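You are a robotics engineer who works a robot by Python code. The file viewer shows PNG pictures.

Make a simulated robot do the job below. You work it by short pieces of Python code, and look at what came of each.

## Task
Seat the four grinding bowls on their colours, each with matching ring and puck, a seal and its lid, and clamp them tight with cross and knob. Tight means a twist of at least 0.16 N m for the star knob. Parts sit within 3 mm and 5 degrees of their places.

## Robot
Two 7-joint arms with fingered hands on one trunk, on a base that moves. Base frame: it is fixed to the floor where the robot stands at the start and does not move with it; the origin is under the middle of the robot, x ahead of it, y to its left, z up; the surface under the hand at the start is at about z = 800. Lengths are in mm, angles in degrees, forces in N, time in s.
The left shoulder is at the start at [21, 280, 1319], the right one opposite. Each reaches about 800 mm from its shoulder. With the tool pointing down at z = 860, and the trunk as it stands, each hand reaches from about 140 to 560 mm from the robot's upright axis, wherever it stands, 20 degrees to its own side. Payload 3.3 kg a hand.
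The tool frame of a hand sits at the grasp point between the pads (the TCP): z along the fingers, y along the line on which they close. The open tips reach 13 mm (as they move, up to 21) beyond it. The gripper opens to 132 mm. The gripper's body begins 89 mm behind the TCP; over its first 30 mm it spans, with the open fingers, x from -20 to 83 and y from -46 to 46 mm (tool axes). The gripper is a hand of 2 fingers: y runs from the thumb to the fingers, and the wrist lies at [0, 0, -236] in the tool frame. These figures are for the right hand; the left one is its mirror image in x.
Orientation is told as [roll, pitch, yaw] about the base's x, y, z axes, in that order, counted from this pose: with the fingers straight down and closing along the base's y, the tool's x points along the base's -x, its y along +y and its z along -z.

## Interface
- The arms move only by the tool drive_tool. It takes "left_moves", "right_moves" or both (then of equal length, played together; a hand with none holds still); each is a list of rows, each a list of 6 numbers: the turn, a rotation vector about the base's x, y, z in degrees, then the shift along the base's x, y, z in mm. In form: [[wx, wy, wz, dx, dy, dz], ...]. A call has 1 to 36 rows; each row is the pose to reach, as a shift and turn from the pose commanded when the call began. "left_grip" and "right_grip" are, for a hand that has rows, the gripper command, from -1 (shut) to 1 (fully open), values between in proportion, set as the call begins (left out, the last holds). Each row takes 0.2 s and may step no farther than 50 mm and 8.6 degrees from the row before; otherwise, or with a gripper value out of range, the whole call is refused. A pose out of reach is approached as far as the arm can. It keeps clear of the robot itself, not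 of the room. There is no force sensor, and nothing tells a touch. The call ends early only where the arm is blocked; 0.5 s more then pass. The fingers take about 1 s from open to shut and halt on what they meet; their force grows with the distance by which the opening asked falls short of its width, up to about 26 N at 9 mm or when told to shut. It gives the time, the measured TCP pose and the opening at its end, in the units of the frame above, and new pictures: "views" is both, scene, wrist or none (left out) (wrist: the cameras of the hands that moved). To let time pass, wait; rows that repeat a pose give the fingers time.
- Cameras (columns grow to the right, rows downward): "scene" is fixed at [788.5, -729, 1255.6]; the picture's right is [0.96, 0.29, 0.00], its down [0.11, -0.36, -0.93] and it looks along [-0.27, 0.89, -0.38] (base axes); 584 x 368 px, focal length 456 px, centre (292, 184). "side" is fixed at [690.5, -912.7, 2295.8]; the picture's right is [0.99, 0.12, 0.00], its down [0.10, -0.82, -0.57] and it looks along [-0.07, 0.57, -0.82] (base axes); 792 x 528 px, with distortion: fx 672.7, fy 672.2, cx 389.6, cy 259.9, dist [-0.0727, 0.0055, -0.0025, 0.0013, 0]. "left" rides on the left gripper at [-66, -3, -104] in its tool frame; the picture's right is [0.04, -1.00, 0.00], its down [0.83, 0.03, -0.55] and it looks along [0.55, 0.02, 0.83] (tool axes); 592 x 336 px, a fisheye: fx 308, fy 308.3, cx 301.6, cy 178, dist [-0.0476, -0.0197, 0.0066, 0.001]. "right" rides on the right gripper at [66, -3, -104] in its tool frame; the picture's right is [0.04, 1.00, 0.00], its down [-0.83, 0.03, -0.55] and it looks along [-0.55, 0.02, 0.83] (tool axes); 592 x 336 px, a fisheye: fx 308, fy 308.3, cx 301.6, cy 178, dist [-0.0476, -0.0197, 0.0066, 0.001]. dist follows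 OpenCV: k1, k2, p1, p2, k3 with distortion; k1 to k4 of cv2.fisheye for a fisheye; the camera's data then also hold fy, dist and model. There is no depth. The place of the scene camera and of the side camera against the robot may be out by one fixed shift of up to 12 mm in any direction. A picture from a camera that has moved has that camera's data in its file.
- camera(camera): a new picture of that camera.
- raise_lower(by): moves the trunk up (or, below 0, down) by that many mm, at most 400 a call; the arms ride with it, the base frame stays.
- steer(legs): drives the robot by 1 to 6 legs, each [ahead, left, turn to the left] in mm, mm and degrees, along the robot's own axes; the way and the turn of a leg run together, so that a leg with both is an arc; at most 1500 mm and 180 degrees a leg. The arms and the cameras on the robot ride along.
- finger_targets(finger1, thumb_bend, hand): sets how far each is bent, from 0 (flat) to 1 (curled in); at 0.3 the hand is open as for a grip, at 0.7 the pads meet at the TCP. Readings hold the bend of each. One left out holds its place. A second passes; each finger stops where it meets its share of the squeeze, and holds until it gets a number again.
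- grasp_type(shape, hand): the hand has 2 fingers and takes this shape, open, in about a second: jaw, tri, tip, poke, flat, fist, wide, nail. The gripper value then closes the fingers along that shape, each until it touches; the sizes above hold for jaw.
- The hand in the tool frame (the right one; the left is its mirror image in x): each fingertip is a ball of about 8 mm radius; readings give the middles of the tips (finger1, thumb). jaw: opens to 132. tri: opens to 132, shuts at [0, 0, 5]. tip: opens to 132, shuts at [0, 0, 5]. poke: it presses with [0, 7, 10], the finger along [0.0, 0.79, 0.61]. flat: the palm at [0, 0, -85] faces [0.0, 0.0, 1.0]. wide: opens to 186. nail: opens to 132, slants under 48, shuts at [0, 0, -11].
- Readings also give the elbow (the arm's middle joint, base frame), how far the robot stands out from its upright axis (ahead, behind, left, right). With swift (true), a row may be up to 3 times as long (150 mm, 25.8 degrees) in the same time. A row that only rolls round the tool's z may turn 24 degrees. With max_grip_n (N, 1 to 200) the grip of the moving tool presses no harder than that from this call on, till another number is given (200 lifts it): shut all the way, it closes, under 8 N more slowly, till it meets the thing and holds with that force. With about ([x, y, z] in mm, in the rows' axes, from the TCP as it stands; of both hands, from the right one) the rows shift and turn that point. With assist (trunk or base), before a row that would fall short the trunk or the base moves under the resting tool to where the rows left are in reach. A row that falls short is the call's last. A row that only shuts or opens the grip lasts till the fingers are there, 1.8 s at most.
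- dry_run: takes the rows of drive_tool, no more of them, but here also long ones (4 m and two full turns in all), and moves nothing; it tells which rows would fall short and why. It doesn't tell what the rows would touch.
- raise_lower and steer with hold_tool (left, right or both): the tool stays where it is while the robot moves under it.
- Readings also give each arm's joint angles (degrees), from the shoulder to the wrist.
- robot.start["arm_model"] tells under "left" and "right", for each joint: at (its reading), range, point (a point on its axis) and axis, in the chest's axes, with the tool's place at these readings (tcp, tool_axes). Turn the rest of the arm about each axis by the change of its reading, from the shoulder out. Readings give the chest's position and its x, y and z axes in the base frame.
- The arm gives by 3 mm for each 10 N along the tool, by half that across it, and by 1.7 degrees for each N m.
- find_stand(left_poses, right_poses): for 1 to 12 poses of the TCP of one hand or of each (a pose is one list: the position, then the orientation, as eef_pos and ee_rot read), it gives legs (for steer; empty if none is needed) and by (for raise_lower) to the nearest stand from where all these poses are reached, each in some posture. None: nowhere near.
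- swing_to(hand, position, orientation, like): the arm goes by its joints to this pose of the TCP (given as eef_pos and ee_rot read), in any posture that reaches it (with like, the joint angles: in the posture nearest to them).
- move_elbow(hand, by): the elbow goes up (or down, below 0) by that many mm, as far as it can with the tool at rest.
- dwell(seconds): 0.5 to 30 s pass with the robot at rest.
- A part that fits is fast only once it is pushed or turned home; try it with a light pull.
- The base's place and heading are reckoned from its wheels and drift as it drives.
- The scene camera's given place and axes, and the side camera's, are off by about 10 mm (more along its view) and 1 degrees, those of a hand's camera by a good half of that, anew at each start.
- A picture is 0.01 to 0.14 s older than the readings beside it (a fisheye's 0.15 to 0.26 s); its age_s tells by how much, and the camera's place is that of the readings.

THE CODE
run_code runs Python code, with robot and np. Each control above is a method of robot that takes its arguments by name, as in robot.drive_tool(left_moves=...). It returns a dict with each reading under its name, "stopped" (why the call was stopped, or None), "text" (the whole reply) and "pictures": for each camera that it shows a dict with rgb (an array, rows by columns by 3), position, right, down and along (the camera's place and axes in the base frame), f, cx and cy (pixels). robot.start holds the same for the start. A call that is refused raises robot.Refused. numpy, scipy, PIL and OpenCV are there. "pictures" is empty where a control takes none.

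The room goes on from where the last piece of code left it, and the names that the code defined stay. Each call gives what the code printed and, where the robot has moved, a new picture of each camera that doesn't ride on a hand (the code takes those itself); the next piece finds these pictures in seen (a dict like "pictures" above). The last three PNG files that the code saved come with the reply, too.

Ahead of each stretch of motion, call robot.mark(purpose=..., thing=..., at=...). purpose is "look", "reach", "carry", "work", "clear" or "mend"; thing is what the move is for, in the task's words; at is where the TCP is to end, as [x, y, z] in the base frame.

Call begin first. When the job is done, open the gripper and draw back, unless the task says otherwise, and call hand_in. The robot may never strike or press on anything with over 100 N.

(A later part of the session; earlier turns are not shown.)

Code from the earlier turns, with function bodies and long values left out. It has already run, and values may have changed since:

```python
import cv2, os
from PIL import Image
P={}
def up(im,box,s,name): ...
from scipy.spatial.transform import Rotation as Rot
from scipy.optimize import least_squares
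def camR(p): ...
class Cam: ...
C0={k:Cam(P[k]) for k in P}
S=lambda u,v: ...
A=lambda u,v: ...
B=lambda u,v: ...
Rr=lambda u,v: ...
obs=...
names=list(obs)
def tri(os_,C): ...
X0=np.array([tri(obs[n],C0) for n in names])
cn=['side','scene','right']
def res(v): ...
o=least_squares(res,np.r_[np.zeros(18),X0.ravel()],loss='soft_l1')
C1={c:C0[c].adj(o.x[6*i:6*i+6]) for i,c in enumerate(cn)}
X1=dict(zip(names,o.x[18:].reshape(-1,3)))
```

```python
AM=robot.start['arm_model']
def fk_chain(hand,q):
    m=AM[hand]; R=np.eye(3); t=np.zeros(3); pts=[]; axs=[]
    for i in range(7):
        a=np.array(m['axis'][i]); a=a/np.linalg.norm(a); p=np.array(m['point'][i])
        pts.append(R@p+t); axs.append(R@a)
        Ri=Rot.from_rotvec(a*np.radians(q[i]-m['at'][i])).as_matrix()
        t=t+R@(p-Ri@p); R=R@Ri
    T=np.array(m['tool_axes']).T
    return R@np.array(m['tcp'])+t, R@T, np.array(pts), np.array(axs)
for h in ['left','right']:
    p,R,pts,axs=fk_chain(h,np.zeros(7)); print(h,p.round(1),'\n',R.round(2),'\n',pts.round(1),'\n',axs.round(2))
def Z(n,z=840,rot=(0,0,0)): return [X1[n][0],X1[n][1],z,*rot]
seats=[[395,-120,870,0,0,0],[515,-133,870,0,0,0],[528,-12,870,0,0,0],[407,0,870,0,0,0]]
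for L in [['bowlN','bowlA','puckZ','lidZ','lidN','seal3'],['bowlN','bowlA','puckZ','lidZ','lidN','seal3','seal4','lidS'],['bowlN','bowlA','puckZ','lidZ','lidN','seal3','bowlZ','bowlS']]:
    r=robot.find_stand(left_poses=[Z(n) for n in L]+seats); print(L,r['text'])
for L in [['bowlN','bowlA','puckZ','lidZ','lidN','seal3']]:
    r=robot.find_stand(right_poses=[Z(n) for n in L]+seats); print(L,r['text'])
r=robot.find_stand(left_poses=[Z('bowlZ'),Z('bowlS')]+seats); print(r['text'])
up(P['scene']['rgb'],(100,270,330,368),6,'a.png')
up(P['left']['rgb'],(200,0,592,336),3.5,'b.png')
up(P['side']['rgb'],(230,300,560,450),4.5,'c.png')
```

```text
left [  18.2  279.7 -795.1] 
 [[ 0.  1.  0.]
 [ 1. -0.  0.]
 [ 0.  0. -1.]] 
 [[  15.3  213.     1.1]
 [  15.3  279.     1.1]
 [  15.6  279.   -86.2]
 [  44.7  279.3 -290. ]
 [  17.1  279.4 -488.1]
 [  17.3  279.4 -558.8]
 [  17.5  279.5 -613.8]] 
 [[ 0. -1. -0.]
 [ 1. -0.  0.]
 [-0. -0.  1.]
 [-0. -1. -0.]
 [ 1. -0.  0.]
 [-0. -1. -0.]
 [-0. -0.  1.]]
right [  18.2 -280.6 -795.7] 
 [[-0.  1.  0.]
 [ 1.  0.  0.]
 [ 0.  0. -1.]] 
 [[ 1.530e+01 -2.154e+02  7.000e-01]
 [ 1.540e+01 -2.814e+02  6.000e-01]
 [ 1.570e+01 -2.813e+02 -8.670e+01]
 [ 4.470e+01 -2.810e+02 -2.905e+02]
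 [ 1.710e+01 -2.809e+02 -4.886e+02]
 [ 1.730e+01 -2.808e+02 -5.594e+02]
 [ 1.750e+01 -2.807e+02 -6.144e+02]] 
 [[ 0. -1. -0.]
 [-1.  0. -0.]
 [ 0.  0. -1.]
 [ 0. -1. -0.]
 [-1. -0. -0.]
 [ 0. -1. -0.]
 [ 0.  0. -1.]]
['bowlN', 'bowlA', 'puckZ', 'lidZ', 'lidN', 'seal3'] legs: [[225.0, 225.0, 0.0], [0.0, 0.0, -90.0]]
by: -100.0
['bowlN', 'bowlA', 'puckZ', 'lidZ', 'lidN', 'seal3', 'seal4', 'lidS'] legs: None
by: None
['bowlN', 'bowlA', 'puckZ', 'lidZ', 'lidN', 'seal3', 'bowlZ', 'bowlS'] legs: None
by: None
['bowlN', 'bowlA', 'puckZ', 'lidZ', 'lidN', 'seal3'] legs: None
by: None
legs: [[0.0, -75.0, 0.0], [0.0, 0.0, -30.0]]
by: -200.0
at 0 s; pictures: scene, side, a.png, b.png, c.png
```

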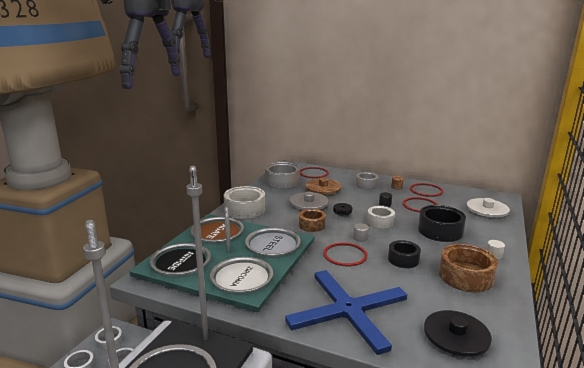

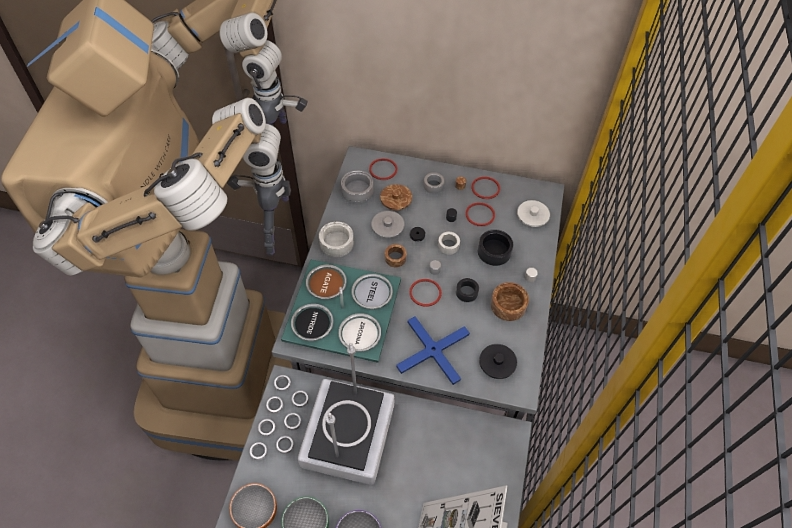

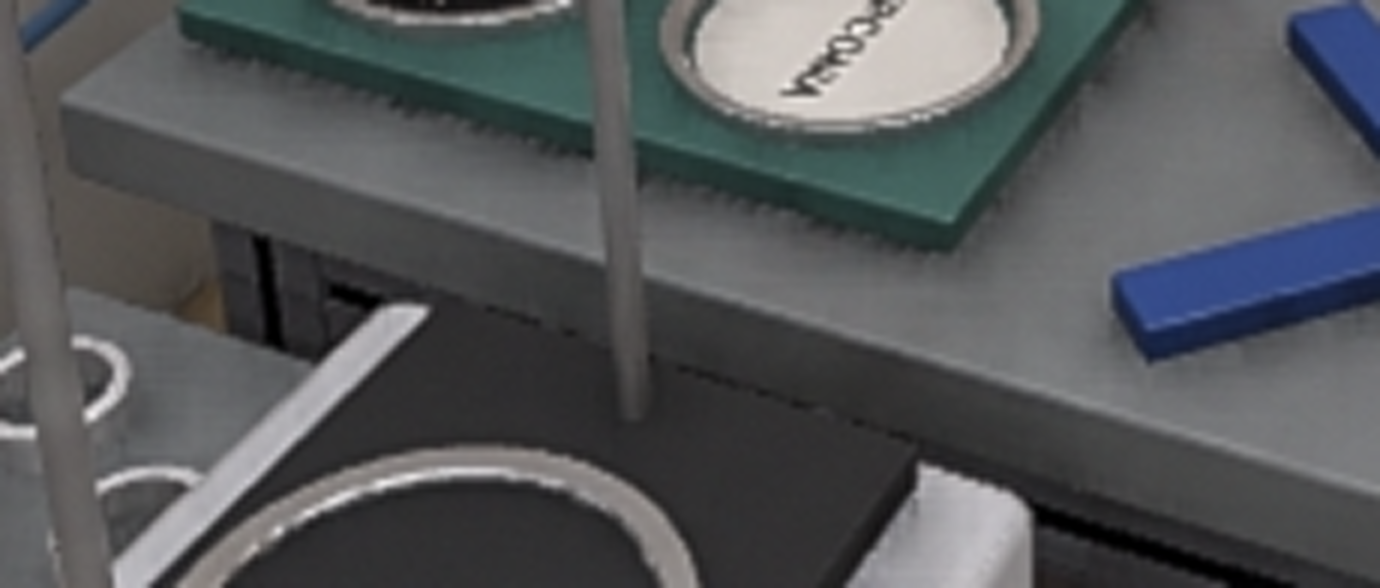

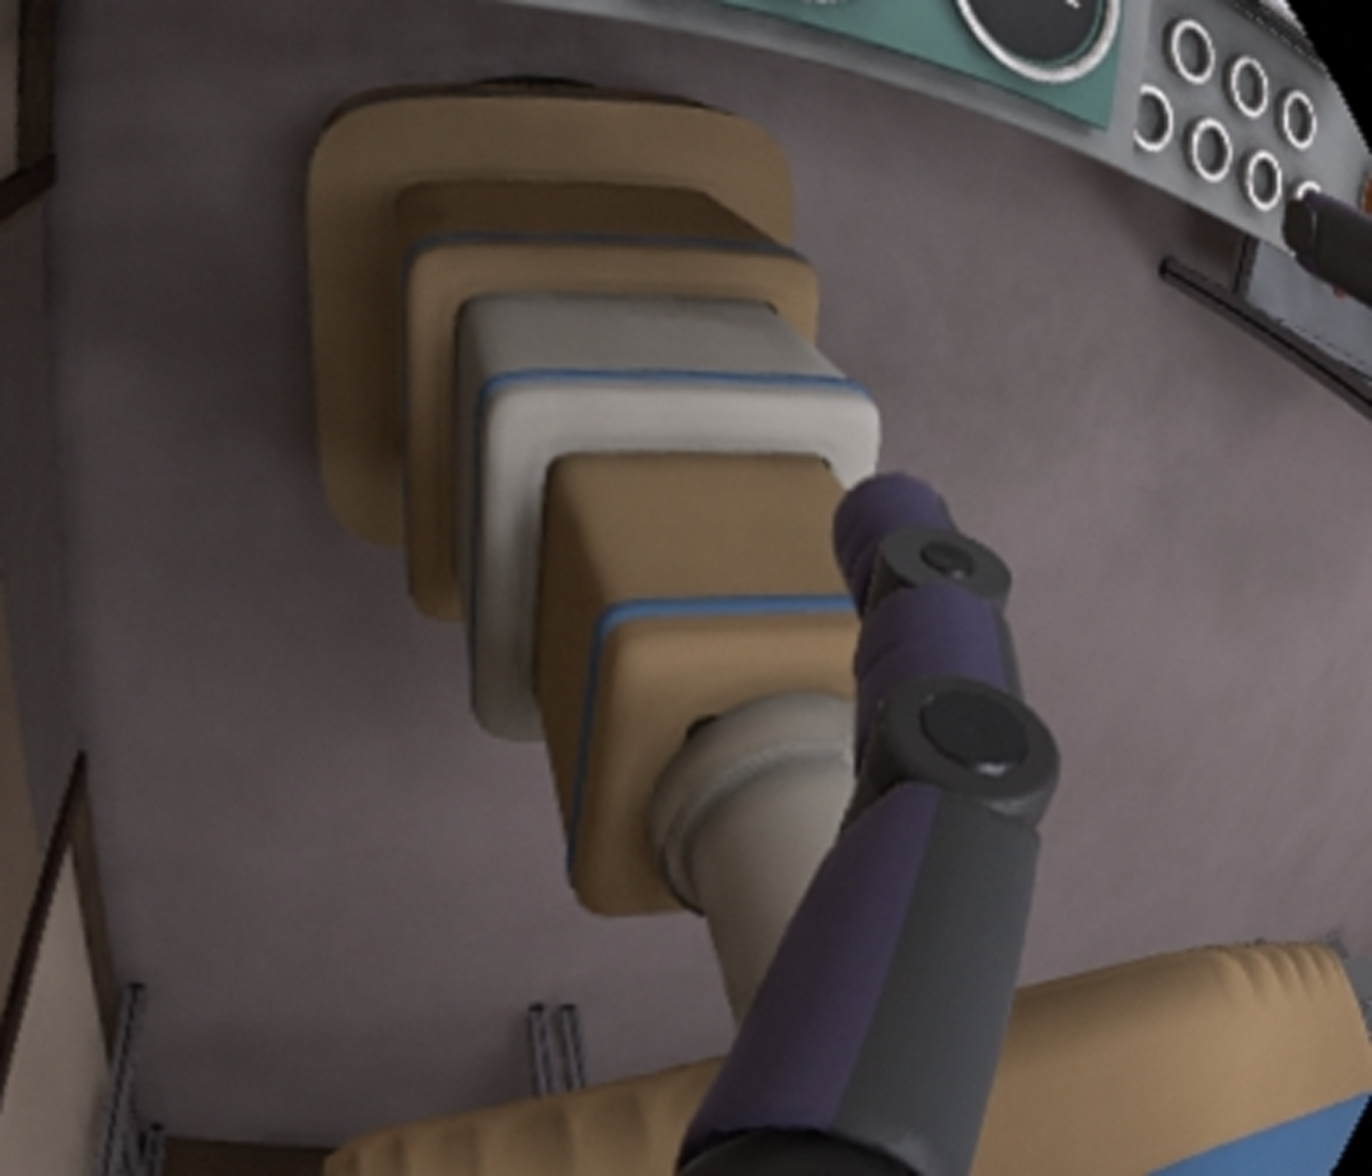

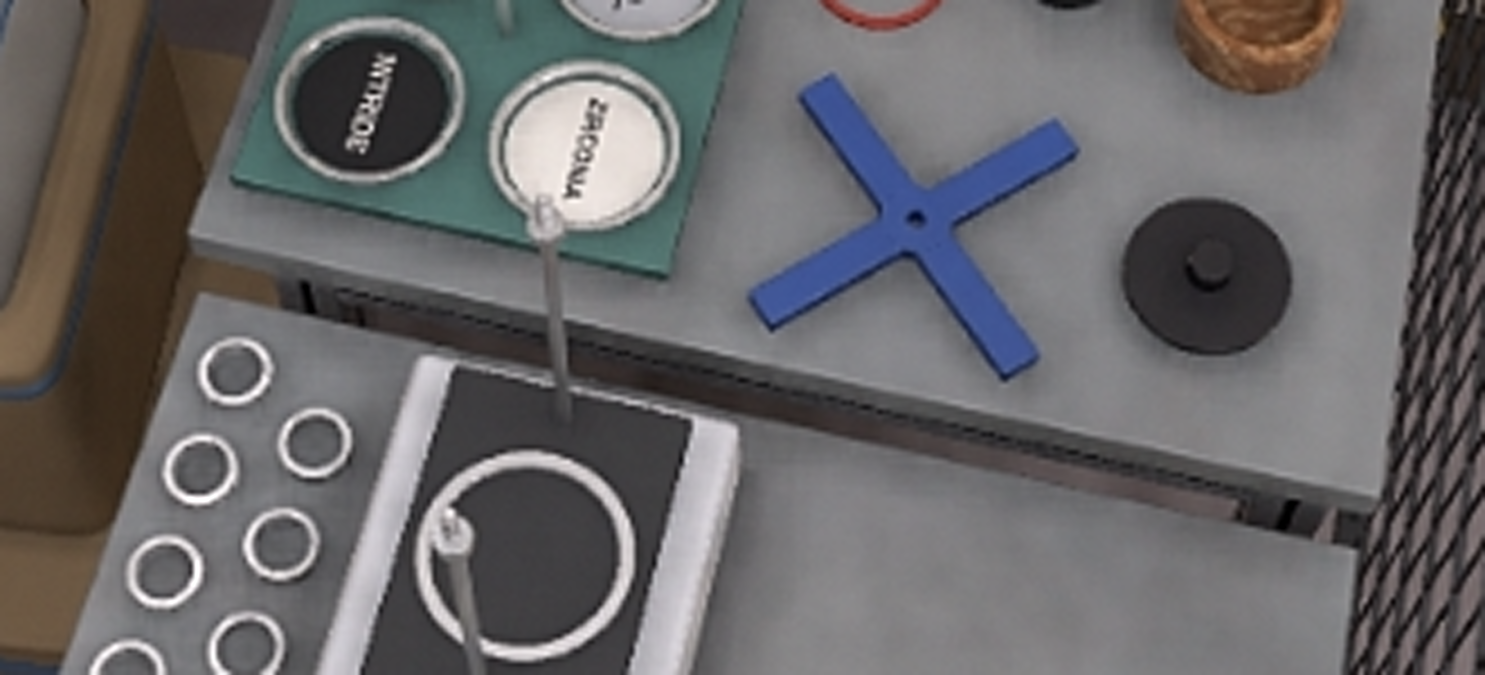

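```python
C1['left']=C0['left']
sd=lambda u,v:('side',(u/2.5,v/2.5)); sc=lambda u,v:('scene',(u/2.5,v/2.5)); lf=lambda u,v:('left',(200+u/3.5,v/3.5))
def T(name,os_):
    x=tri(os_,C1); print(name,x.round(0),[(C1[c].proj(x)[0]-uv).round(1).tolist() for c,uv in os_]); return x
T('tier3 FR',[sd(482,733),sc(120,532)])
T('tier3 FL',[sd(527,612),sc(255,458),lf(610,612)])
T('tier2 FR',[sd(545,857),sc(155,770),lf(860,385)])
T('tier2 FL',[sd(598,690),sc(335,630),lf(492,382)])
T('tier1 FR',[sd(603,968),lf(805,257)])
T('tier1 FL',[sd(657,750),lf(418,247)])
T('baseFL',[sd(715,783),lf(335,120)])
T('chest bottom FL',[sc(283,170),lf(345,1160)])
T('door frame foot',[sd(755,663),lf(50,175)])
for nm,uv in [('baseFL',(330,125)),('baseFR',(780,135)),('baseF',(540,100)),('baseL',(312,330)),('baseBL',(345,530))]:
    for z in (200,240,280): print(nm,z,C1['left'].onz([lf(*uv)[1]],z).round(0))
print('wall foot',C1['side'].onz([sd(755,663)[1],sd(560,628)[1],sd(30,520)[1]],0).round(0))
print('wall foot L',C1['left'].onz([(215,50),(222,215),(214,40)],0).round(0))
T('handle low',[sc(472,272),('left',(200/2,425/2))])
T('handle low2',[sc(492,268),('left',(168/2,425/2))])
up(P['left']['rgb'],(0,0,300,336),3.5,'b.png')
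```

```text
tier3 FR [ 86. -97. 874.] [[0.8, -0.7], [-1.3, 0.5]]
tier3 FL [ 82.  80. 854.] [[2.2, -3.9], [3.2, 6.3], [6.0, 9.2]]
tier2 FR [ 116. -123.  664.] [[1.8, -0.8], [6.8, 3.8], [3.3, 8.4]]
tier2 FL [118. 112. 662.] [[2.5, -3.9], [2.7, 4.7], [4.9, 7.0]]
tier1 FR [ 155. -159.  450.] [[3.0, 0.5], [0.2, 3.1]]
tier1 FL [150. 151. 444.] [[3.7, 0.6], [0.5, 4.4]]
baseFL [215. 206. 288.] [[9.2, -0.5], [3.0, 9.4]]
chest bottom FL [  63.  203. 1103.] [[3.8, 5.0], [3.2, 12.2]]
door frame foot [176. 516. 125.] [[4.8, -0.4], [1.7, 4.4]]
baseFL 200 [[231. 221. 200.]]
baseFL 240 [[236. 220. 240.]]
baseFL 280 [[240. 218. 280.]]
baseFR 200 [[ 234. -230.  200.]]
baseFR 240 [[ 239. -213.  240.]]
baseFR 280 [[ 243. -197.  280.]]
baseF 200 [[254.  20. 200.]]
baseF 240 [[258.  26. 240.]]
baseF 280 [[262.  33. 280.]]
baseL 200 [[ 19. 249. 200.]]
baseL 240 [[ 32. 246. 240.]]
baseL 280 [[ 45. 244. 280.]]
baseBL 200 [[-213.  226.  200.]]
baseBL 240 [[-191.  224.  240.]]
baseBL 280 [[-169.  223.  280.]]
wall foot [[  128.   594.     0.]
 [ -215.   621.     0.]
 [-1244.   728.     0.]]
wall foot L [[ 176.  554.    0.]
 [-692.  666.    0.]
 [ 220.  554.    0.]]
handle low [ 96. 502. 952.] [[5.5, 1.2], [5.6, 9.2]]
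handle low2 [ 97. 544. 950.] [[4.2, 0.8], [4.2, 6.8]]
at 0 s; pictures: b.png
```

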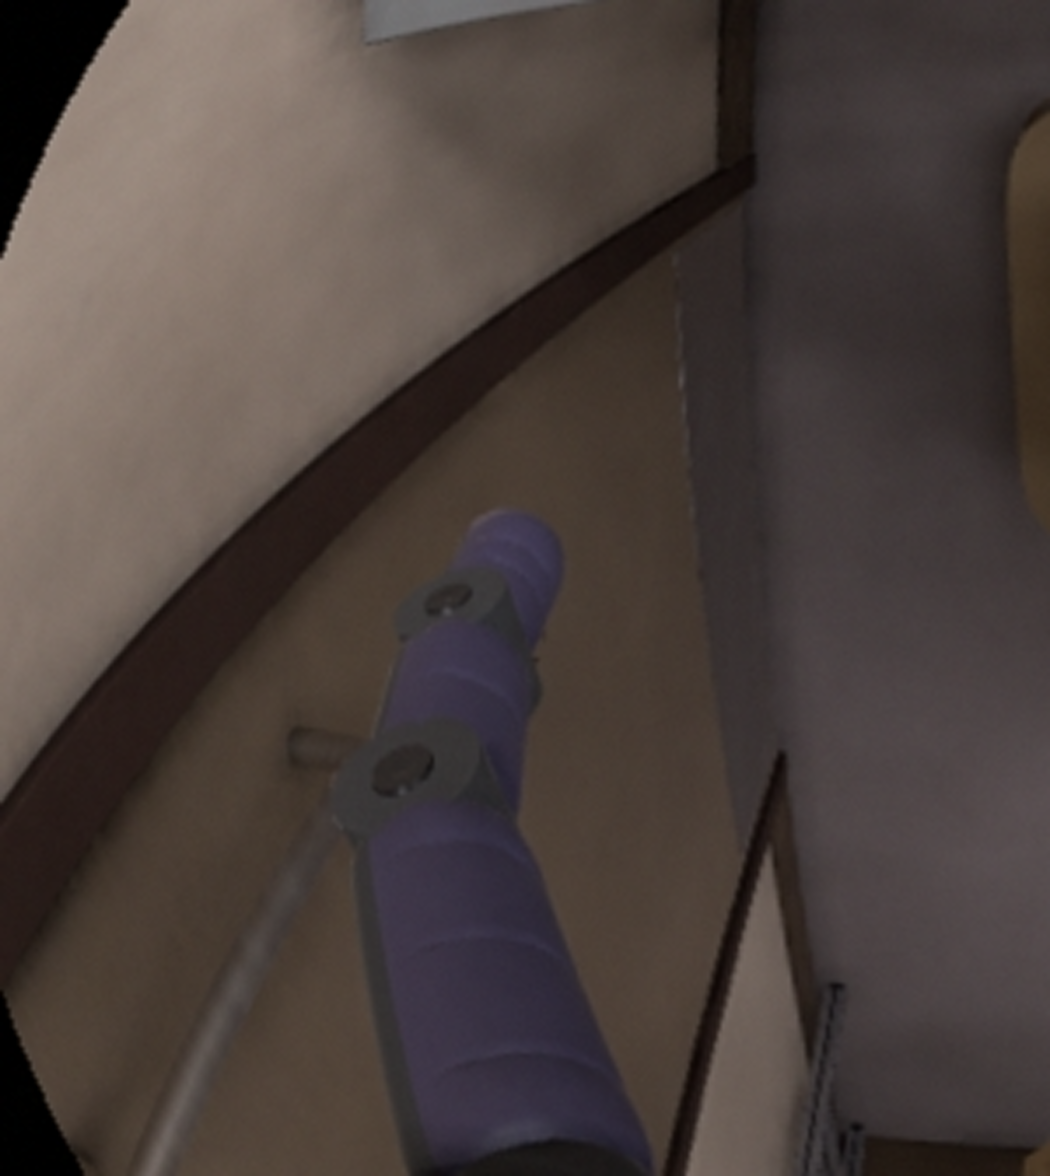

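```python
def ee(r,h):
    p=np.array(r[h+'_eef_pos'],float); R=Rot.from_euler('xyz',r[h+'_ee_rot'],degrees=True).as_matrix()@np.diag([-1,1,-1]); return p,R
def tips(r,h):
    p,R=ee(r,h); return np.array([p+R@np.array(t) for t in r[h+'_fingertips']])
def crop(cam,cx,cy,w,h,s,pts=None,curves=None,gamma=1.0):
    x0=int(round(cx-w/2));y0=int(round(cy-h/2))
    M=np.array([[s,0,-x0*s+(s-1)/2],[0,s,-y0*s+(s-1)/2]],float)
    im=cv2.warpAffine(cam.rgb,M,(int(w*s),int(h*s)),flags=cv2.INTER_CUBIC)
    if gamma!=1: im=(255*(im/255.)**gamma).astype(np.uint8)
    im=np.ascontiguousarray(im)
    if pts is not None:
        for u in np.atleast_2d(pts): cv2.drawMarker(im,(int((u[0]-x0)*s),int((u[1]-y0)*s)),(0,255,0),cv2.MARKER_CROSS,12,1)
    if curves is not None:
        for c in curves:
            for u in c: cv2.circle(im,(int((u[0]-x0)*s),int((u[1]-y0)*s)),1,(0,255,0),-1)
    return im,(x0,y0)
r0=robot.start
ims=[]
for h in ['left','right']:
    tp=tips(r0,h); uv=C0[h].proj(tp); print(h,tp.round(1),uv.round(1))
    row=[]
    for u in uv:
        im,o_=crop(C0[h],u[0],u[1],120,100,6,pts=uv,gamma=0.7); print(o_); row.append(im)
    ims.append(np.hstack(row))
Image.fromarray(np.vstack(ims)).save('a.png')
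alltips=np.vstack([tips(r0,'left'),tips(r0,'right')])
im,o_=crop(C1['scene'],165,55,120,90,10,pts=C1['scene'].proj(alltips),gamma=0.7); print(o_); Image.fromarray(im).save('b.png')
im,o_=crop(C1['side'],275,190,110,150,8,pts=C1['side'].proj(alltips),gamma=0.7); print(o_); Image.fromarray(im).save('c.png')
```

```text
left [[ 286.7  268.3 1130.8]
 [ 287.7  119.5 1131.3]] [[145.5 176. ]
 [464.9 164. ]]
(85, 126)
(405, 114)
right [[ 344.3   30.1 1126.8]
 [ 343.1 -118.6 1127.8]] [[459.4 177. ]
 [140.7 165.2]]
(399, 127)
(81, 115)
(105, 10)
(220, 115)
at 0 s; pictures: a.png, b.png, c.png
```

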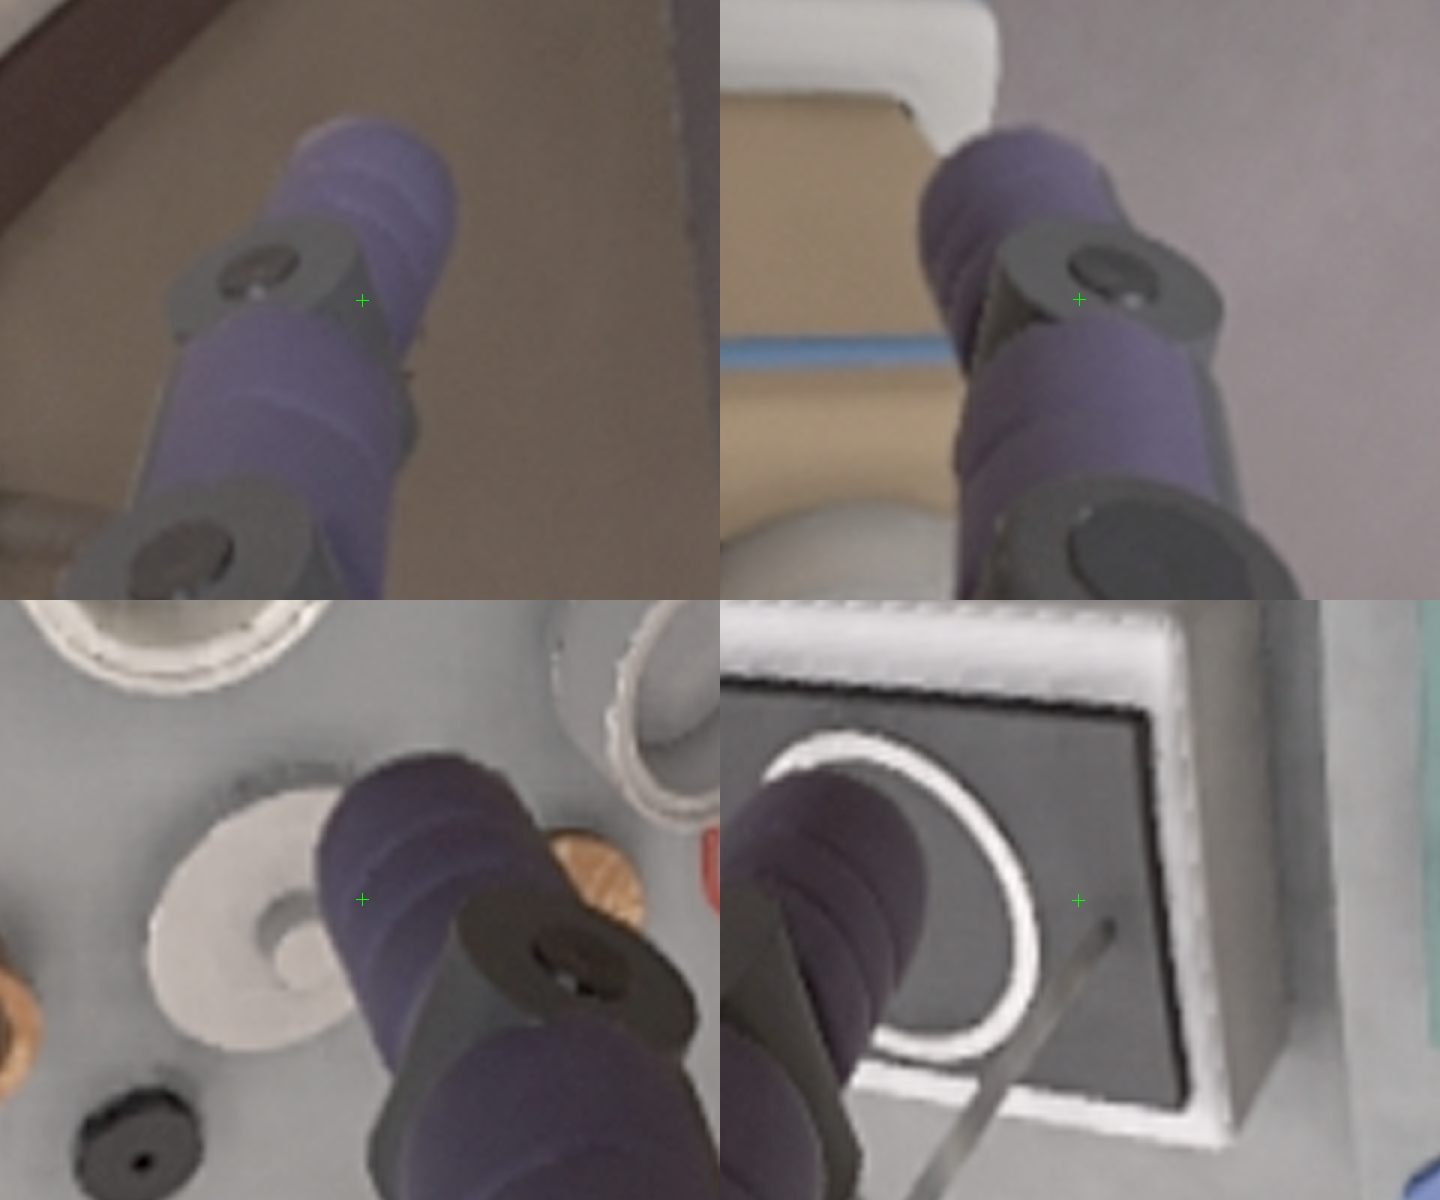

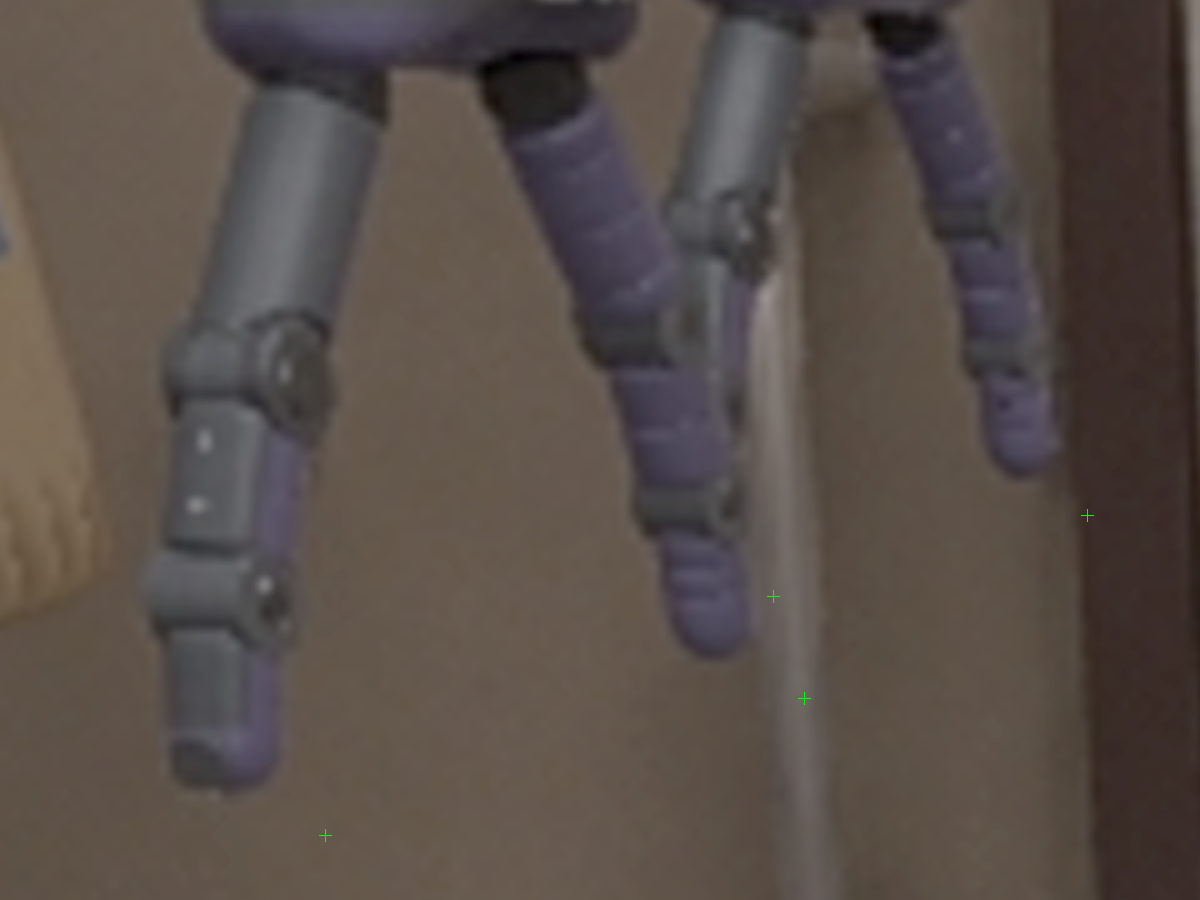

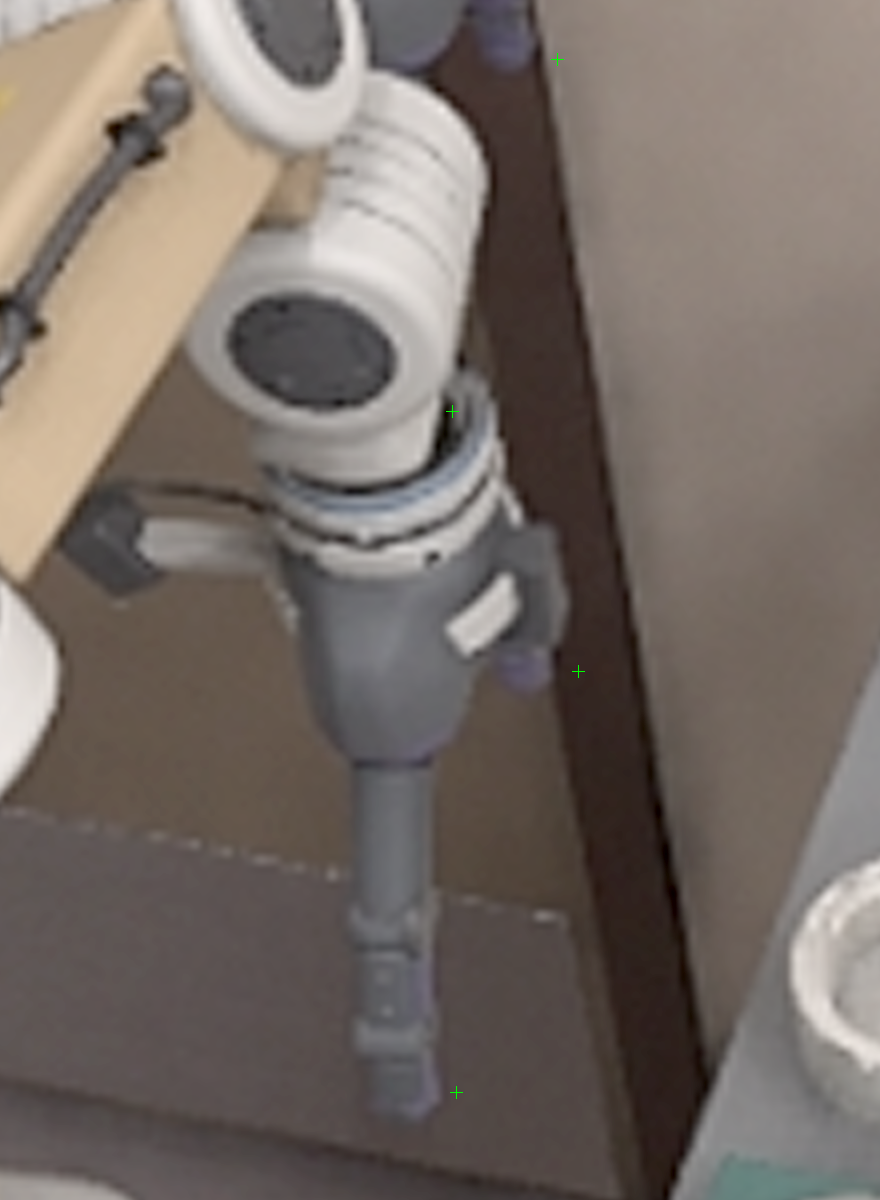

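```python
tl=tips(r0,'left'); tr=tips(r0,'right')
known=[('scene',(105+22.5,10+74.5),tr[1]),('scene',(105+70.8,10+61.8),tr[0]),('scene',(105+102.2,10+44.2),tl[0]),
('side',(220+403/8,115+1088/8),tr[1]),('side',(220+522/8,115+667/8),tr[0]),('side',(220+508/8,115+45/8),tl[0]),
('left',(85+370/6,126+203/6),tl[0]),('left',(405+290/6,114+215/6),tl[1]),
('right',(399+425/6,127+258/6),tr[0]),('right',(81+100/6,115+275/6),tr[1])]
obs['t01']=[S(358,66),A(1040,62),Rr(1550,392),('left',(368/3.5,43/3.5))]
obs['h00']=[S(85,836),A(120,735),Rr(87,71),lf(1106,128)]
cn=['side','scene','right','left']
def res(v):
    C={c:C0[c].adj(v[6*i:6*i+6]) for i,c in enumerate(cn)}
    X=v[24:].reshape(-1,3); r=[]
    for n,x in zip(names,X):
        for c,uv in obs[n]: r+=list((C[c].proj(x)[0]-uv)/0.4)
    for c,uv,x in known: r+=list((C[c].proj(x)[0]-uv)/(0.6 if c in('side','scene') else 2))
    for i,c in enumerate(cn):
        sg=(1,np.array([12,12,25])) if c in('side','scene') else (0.6,np.array([6,6,12]))
        r+=list(v[6*i:6*i+3]/sg[0])+list(v[6*i+3:6*i+6]/sg[1])
    Xd=dict(zip(names,X))
    for g in [['seal1','seal2','seal3','seal4'],['h00','h01','h10','h11','pbase'],['t00','t01','t11'],['puckS','puckZ','puckN','puckA'],['ringS','ringZ','ringN','ringA'],['bowlS','bowlZ','bowlN','bowlA']]:
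        z=np.array([Xd[k][2] for k in g]); r+=list((z-z.mean())/0.3)
    return np.array(r)
o=least_squares(res,np.r_[np.zeros(24),X0.ravel()],loss='soft_l1')
print(o.x[:24].reshape(4,6).round(2), np.std(o.fun))
C1={c:C0[c].adj(o.x[6*i:6*i+6]) for i,c in enumerate(cn)}
X1=dict(zip(names,o.x[24:].reshape(-1,3)))
for n in names: print(n,X1[n].round(1),[ (C1[c].proj(X1[n])[0]-uv).round(1).tolist() for c,uv in obs[n]])
for c,uv,x in known: print(c,(C1[c].proj(x)[0]-uv).round(1))
camadj0={c:o.x[6*i:6*i+6].copy() for i,c in enumerate(cn)}
T('tier3 FR',[sd(482,733),sc(120,532)])
T('tier3 FL',[sd(527,612),sc(255,458),lf(610,612)])
T('tier2 FR',[sd(545,857),sc(155,770),lf(860,385)])
T('tier2 FL',[sd(598,690),sc(335,630),lf(492,382)])
T('tier1 FR',[sd(603,968),lf(805,257)])
T('tier1 FL',[sd(657,750),lf(418,247)])
T('chest bottom FL',[sc(283,170),lf(345,1160)])
T('door frame foot',[sd(755,663),lf(50,175)])
T('handle low',[sc(472,272),('left',(200/2,425/2))])
T('handle low2',[sc(492,268),('left',(168/2,425/2))])
T('rod1',[('scene',(194,167)),('side',(350.5,344.5))])
T('rod2',[('scene',(91,222)),('side',(329,414))])
print('wall foot',C1['side'].onz([sd(755,663)[1],sd(560,628)[1],sd(30,520)[1]],0).round(0))
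print('wall foot L',C1['left'].onz([(215,50),(222,215),(214,40)],0).round(0))
for nm,uv in [('baseFL',(330,125)),('baseFR',(780,135)),('baseF',(540,100)),('baseL',(312,330)),('baseBL',(345,530))]:
    for z in (200,240): print(nm,z,C1['left'].onz([lf(*uv)[1]],z).round(0))
```

```text
[[-0.2   0.04 -0.09  7.73 -3.17  5.02]
 [ 0.31  0.1  -0.32  3.78  5.74  0.57]
 [-0.05  0.12  0.21  8.31  1.28 23.78]
 [ 0.11 -0.17 -0.24  3.37  7.76 -6.83]] 0.6563559732687425
h00 [ 336.8 -167.1  817.6] [[0.3, -0.2], [-0.2, -0.9], [-0.1, 0.1], [0.1, 0.0]]
h10 [ 581.9 -194.7  817.9] [[0.3, 1.1], [0.0, 0.1], [0.5, -0.8]]
h11 [608.4  51.3 817.7] [[-0.3, -0.3], [-0.0, 0.0], [-0.1, 0.2]]
h01 [364.   78.1 817.6] [[-0.1, -0.6], [-0.6, -0.2], [-0.1, 0.4]]
ptop [473.3 -58.5 909.1] [[0.1, 0.0], [0.3, -0.2], [-0.1, -0.2]]
pbase [472.  -57.6 817.9] [[-0.3, 0.5], [0.2, 0.8], [0.3, -0.1]]
cross [ 711.6 -144.3  816.3] [[-0.2, -0.0], [0.3, -0.1], [-0.1, -0.2]]
seal1 [676.5  20.9 805.4] [[0.0, -0.3], [-0.1, 0.2], [-0.0, 0.0]]
seal2 [804.7 298.7 805.4] [[-0.1, -0.2], [0.1, -0.0], [-0.2, -0.1]]
seal3 [815.9 398.1 805.4] [[-0.0, 0.1], [0.0, -0.1]]
seal4 [512.  432.2 805.4] [[0.0, 0.2], [-0.2, 0.1], [0.3, 0.2]]
knob [637.  198.6 820.9] [[0.1, 0.1], [0.1, -0.3], [-0.0, -0.2]]
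puckS [694.5  93.8 829.2] [[0.2, -0.2], [0.0, -0.0], [-0.1, -0.3]]
puckZ [946.7 102.1 829.2] [[-0.1, -0.0], [0.1, 0.1], [0.1, -0.1]]
puckN [724.1 275.1 829.1] [[-0.0, -0.1], [0.1, -0.3], [-0.2, -0.2]]
puckA [741.9 396.2 829.1] [[-0.0, 0.2], [0.0, -0.5]]
t01 [396.1 515.  802.1] [[-0.1, -0.2], [0.2, 0.0], [-0.8, -0.2], [-0.1, -0.0]]
t11 [1043.7  445.3  802. ] [[0.1, 0.1], [-0.1, -0.1]]
t00 [ 317.5 -197.5  802. ] [[0.2, 0.4], [0.2, -0.3], [-0.1, -0.2]]
ringA [586.  118.5 829.9] [[-0.1, -0.2], [-0.3, 0.6], [0.1, 0.5]]
ringZ [724.4 177.9 830. ] [[-0.0, -0.0], [0.0, 0.4], [0.1, -0.0]]
ringN [782.8  34.3 829.9] [[-0.1, -0.2], [-0.1, 0.3], [-0.0, 0.4]]
ringS [665.  386.7 829.9] [[0.1, 0.1], [-0.1, -0.3]]
bowlZ [421.2 146.2 843. ] [[0.0, 0.3], [-0.1, 0.4], [0.3, 0.1]]
bowlS [449.7 336.6 843. ] [[0.3, 0.0], [-0.1, 0.5], [0.1, -0.1]]
bowlN [848.9 173.4 842.9] [[-0.0, -0.2], [-0.1, -0.1], [-0.2, 0.2]]
bowlA [891.9   9.5 843. ] [[0.1, 0.3], [-0.1, -0.2], [0.0, 0.0]]
lidN [ 870.2 -156.   829.9] [[-0.1, 0.2], [-0.1, 0.1], [0.3, 0.8]]
lidZ [953.3 317.5 826.9] [[-0.4, -0.1], [0.1, 0.3], [0.0, 0.3]]
lidS [552.2 223.3 833.4] [[0.2, 0.4], [0.1, -1.2], [-0.0, -0.3]]
lidA [562.5 328.2 828.1] [[0.0, -0.0], [-0.0, 0.0]]
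scene [-0.7  0. ]
scene [0.8 0.2]
scene [-0.5  0.9]
side [-0.2 -0.3]
side [ 0.3 -0.7]
side [-0.3 -0.2]
left [0.7 0.5]
left [-0.3 -0.4]
right [-0.4  2.6]
right [ 0.1 -0.1]
tier3 FR [ 97. -87. 857.] [[0.8, -0.7], [-1.4, 0.5]]
tier3 FL [ 92.  81. 849.] [[-0.3, -4.0], [-0.8, 2.9], [3.1, -1.4]]
tier2 FR [ 126. -122.  660.] [[-0.3, -0.5], [2.3, 1.2], [1.1, 1.7]]
tier2 FL [126. 115. 653.] [[0.2, -3.7], [-0.8, 3.0], [2.3, -0.4]]
tier1 FR [ 163. -159.  454.] [[-0.1, -0.0], [-0.0, -0.1]]
tier1 FL [156. 152. 441.] [[0.6, 0.1], [0.1, 0.7]]
chest bottom FL [  73.  203. 1102.] [[-0.5, -0.7], [-0.4, -1.6]]
door frame foot [177. 536.  85.] [[2.4, -0.2], [0.8, 2.1]]
handle low [ 81. 536. 932.] [[1.1, 0.3], [1.0, 1.8]]
handle low2 [ 79. 585. 928.] [[0.1, 0.0], [0.1, 0.1]]
rod1 [ 542. -288. 1071.] [[-1.3, 0.3], [0.6, -0.3]]
rod2 [ 524. -440. 1071.] [[-1.6, 0.6], [0.5, -0.5]]
wall foot [[  148.   589.     0.]
 [ -192.   616.     0.]
 [-1213.   724.     0.]]
wall foot L [[ 174.  560.    0.]
 [-702.  670.    0.]
 [ 218.  560.    0.]]
baseFL 200 [[229. 222. 200.]]
baseFL 240 [[234. 221. 240.]]
baseFR 200 [[ 233. -231.  200.]]
baseFR 240 [[ 238. -215.  240.]]
baseF 200 [[253.  20. 200.]]
baseF 240 [[257.  26. 240.]]
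baseL 200 [[ 16. 250. 200.]]
baseL 240 [[ 28. 248. 240.]]
baseBL 200 [[-218.  227.  200.]]
baseBL 240 [[-196.  225.  240.]]
at 0 s; pictures: none, as the robot has not moved
```

```python
import time
LIM={h:np.array(AM[h]['range']) for h in AM}
_A={h:[np.array(a)/np.linalg.norm(a) for a in AM[h]['axis']] for h in AM}
_Pt={h:[np.array(a) for a in AM[h]['point']] for h in AM}
def rod(a,t):
    x,y,z=a; c=np.cos(t); s=np.sin(t); C=1-c
    return np.array([[c+x*x*C,x*y*C-z*s,x*z*C+y*s],[y*x*C+z*s,c+y*y*C,y*z*C-x*s],[z*x*C-y*s,z*y*C+x*s,c+z*z*C]])
def fk_chain(hand,q):
    m=AM[hand]; R=np.eye(3); t=np.zeros(3); pts=np.zeros((7,3)); axs=np.zeros((7,3))
    for i in range(7):
        a=_A[hand][i]; p=_Pt[hand][i]
        pts[i]=R@p+t; axs[i]=R@a
        Ri=rod(a,np.radians(q[i]-m['at'][i]))
        t=t+R@(p-Ri@p); R=R@Ri
    return R@np.array(m['tcp'])+t, R@np.array(m['tool_axes']).T, pts, axs
def ik5(hand,p,d,q0,margin=4,it=40):
    lo=LIM[hand][:,0]+margin; hi=LIM[hand][:,1]-margin; lo[3]=max(lo[3],14)
    q=np.clip(np.array(q0,float),lo,hi)
    for k in range(it):
        x,R,pts,axs=fk_chain(hand,q)
        e=np.r_[p-x,300*(d-R[:,2])]
        if np.linalg.norm(e)<0.5: return q,0.
        J=np.vstack([np.cross(axs,x-pts).T,300*np.cross(axs,R[:,2]).T])[:,:6]*np.pi/180
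        act=np.ones(6,bool)
        for _ in range(3):
            Ja=J*act; dq=Ja.T@np.linalg.solve(Ja@Ja.T+0.05*np.eye(6),e)
            bad=((q[:6]<=lo[:6])&(dq<0))|((q[:6]>=hi[:6])&(dq>0))
            if not (bad&act).any(): break
            act&=~bad
        dq*=min(1,20/max(np.abs(dq).max(),1e-9)); q[:6]=np.clip(q[:6]+dq,lo[:6],hi[:6])
    return q,np.linalg.norm(e)
qL0=np.array(r0['left_joint angles']); qR0=np.array(r0['right_joint angles'])
seeds=[qL0,[60,60,-60,70,-60,-30,0],[50,20,0,50,0,-90,0],[90,80,-90,60,-70,0,0],[0,60,-30,100,-50,-60,0]]
t0=time.time()
for dz in [-500,-400,-300]:
    print('TCP z rel. chest',dz)
    for x in range(600,-251,-50):
        s=''
        for y in range(850,-251,-50):
            ok=False
            if np.hypot(x-15,y-279)<570:
                for sdq in seeds:
                    q,e=ik5('left',np.array([x,y,dz]),np.array([0,0,-1.]),sdq,it=25)
                    if e==0: ok=True;break
            s+='#' if ok else '.'
        print('%5d %s'%(x,s))
print(time.time()-t0)
```

```text
TCP z rel. chest -500
  600 .......................
  550 .......................
  500 ..........####.........
  450 .......##########......
  400 ......###########......
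  350 .....#############.....
  300 ....##############.....
  250 ...################....
  200 ...################....
  150 ..#################....
  100 ..##################...
   50 ..##################...
    0 ..##################...
  -50 ..##################...
 -100 ..##################...
 -150 ...################....
 -200 ...################....
 -250 ....##############.....
TCP z rel. chest -400
  600 .......................
  550 ...........##..........
  500 .......#########.......
  450 ......###########......
  400 ....#############......
  350 ...###############.....
  300 ...###############.....
  250 ..################.....
  200 ..################.....
  150 .########.....###......
  100 .########......#.......
   50 .#######...............
    0 .#######...............
  -50 .########..............
 -100 .########..............
 -150 ..########.............
 -200 ..########.............
 -250 ...######..............
TCP z rel. chest -300
  600 .......................
  550 .........######........
  500 ......##########.......
  450 .....############......
  400 ....##############.....
  350 ...###############.....
  300 ..################.....
  250 ..#########..#####.....
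  200 .########......###.....
  150 .#######........#......
  100 .#######...............
   50 .######................
    0 .######................
  -50 .######................
 -100 .#######...............
 -150 .#######...............
 -200 ..#####................
 -250 ..####.................
32.76615524291992
at 0 s; pictures: none, as the robot has not moved
```

```python
def fkv(hand,Q):
    m=AM[hand]; N=len(Q); R=np.tile(np.eye(3),(N,1,1)); t=np.zeros((N,3)); pts=np.zeros((N,7,3)); axs=np.zeros((N,7,3))
    for i in range(7):
        a=_A[hand][i]; p=_Pt[hand][i]
        pts[:,i]=R@p+t; axs[:,i]=R@a
        K=np.array([[0,-a[2],a[1]],[a[2],0,-a[0]],[-a[1],a[0],0]]); th=np.radians(Q[:,i]-m['at'][i])[:,None,None]
        Ri=np.eye(3)+np.sin(th)*K+(1-np.cos(th))*(K@K)
        t=t+np.einsum('nij,nj->ni',R,p-Ri@p); R=R@Ri
    return R@np.array(m['tcp'])+t, R@np.array(m['tool_axes']).T, pts, axs
def ikv(hand,Pp,d,Q0,margin=5,it=30):
    lo=LIM[hand][:,0]+margin; hi=LIM[hand][:,1]-margin; lo[3]=20
    Q=np.clip(np.array(Q0,float)*np.ones((len(Pp),1)),lo,hi)
    for k in range(it):
        x,R,pts,axs=fkv(hand,Q)
        e=np.c_[Pp-x,300*(d-R[:,:,2])]
        J=np.concatenate([np.cross(axs,x[:,None]-pts),300*np.cross(axs,R[:,None,:,2])],2)[:,:6].transpose(0,2,1)*np.pi/180
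        act=np.ones((len(Q),6))
        for _ in range(2):
            Ja=J*act[:,None,:]; dq=np.einsum('nji,nj->ni',Ja,np.linalg.solve(Ja@Ja.transpose(0,2,1)+0.05*np.eye(6),e[...,None])[...,0])
            act*=~(((Q[:,:6]<=lo[:6])&(dq<0))|((Q[:,:6]>=hi[:6])&(dq>0)))
        dq*=np.minimum(1,20/np.maximum(np.abs(dq).max(1),1e-9))[:,None]; Q[:,:6]=np.clip(Q[:,:6]+dq,lo[:6],hi[:6])
    x,R,pts,axs=fkv(hand,Q); e=np.linalg.norm(np.c_[Pp-x,300*(d-R[:,:,2])],axis=1)
    sam=np.stack([pts[:,3],(pts[:,3]+pts[:,4])/2,pts[:,4],pts[:,5],pts[:,6],x-R[:,:,2]*110],1)
    dd=np.linalg.norm(np.maximum(0,np.maximum(np.array([-150,-205,-270])-sam,sam-np.array([100,205,80]))),axis=2).min(1)
    return Q,e,dd
gx=np.arange(-400,601,25); gy=np.arange(-250,851,25); gz=np.arange(-675,-224,25)
G=np.stack(np.meshgrid(gx,gy,gz,indexing='ij'),-1).reshape(-1,3).astype(float)
sel=np.linalg.norm(G-np.array([15,279,-236]),axis=1)<570
ok=np.zeros(len(G),bool); t0=time.time()
for sdq in seeds+[[-20,60,0,110,-60,-70,0]]:
    idx=np.where(sel&~ok)[0]
    Q,e,dd=ikv('left',G[idx],np.array([0,0,-1.]),sdq,it=22)
    ok[idx[(e<1)&(dd>65)]]=True; print(ok.sum(),time.time()-t0)
OK=ok.reshape(len(gx),len(gy),len(gz))
from scipy import ndimage
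SD=np.stack([ndimage.distance_transform_edt(OK[:,:,k])*25-ndimage.distance_transform_edt(~OK[:,:,k])*25 for k in range(len(gz))],-1); SD=SD-np.sign(SD)*12.5
def margin(pr): # robot frame rel chest
    pr=np.atleast_2d(pr); return ndimage.map_coordinates(SD,[(pr[:,0]-gx[0])/25,(pr[:,1]-gy[0])/25,(pr[:,2]-gz[0])/25],order=1,mode='nearest')
im=np.vstack([np.hstack([np.pad(OK[::-1,::-1,k],1,constant_values=1) for k in ks]) for ks in [[1,3,5,7],[9,11,13,15]]])
print(gz[[1,3,5,7,9,11,13,15]])
Image.fromarray(cv2.resize((im*255).astype(np.uint8),None,fx=7,fy=7,interpolation=cv2.INTER_NEAREST)).save('a.png')
```

```text
9296 6.184990406036377
11424 9.54842209815979
12372 11.706084489822388
12520 14.14026165008545
12868 16.359370470046997
12915 18.49435257911682
[-650 -600 -550 -500 -450 -400 -350 -300]
at 0 s; pictures: a.png
```

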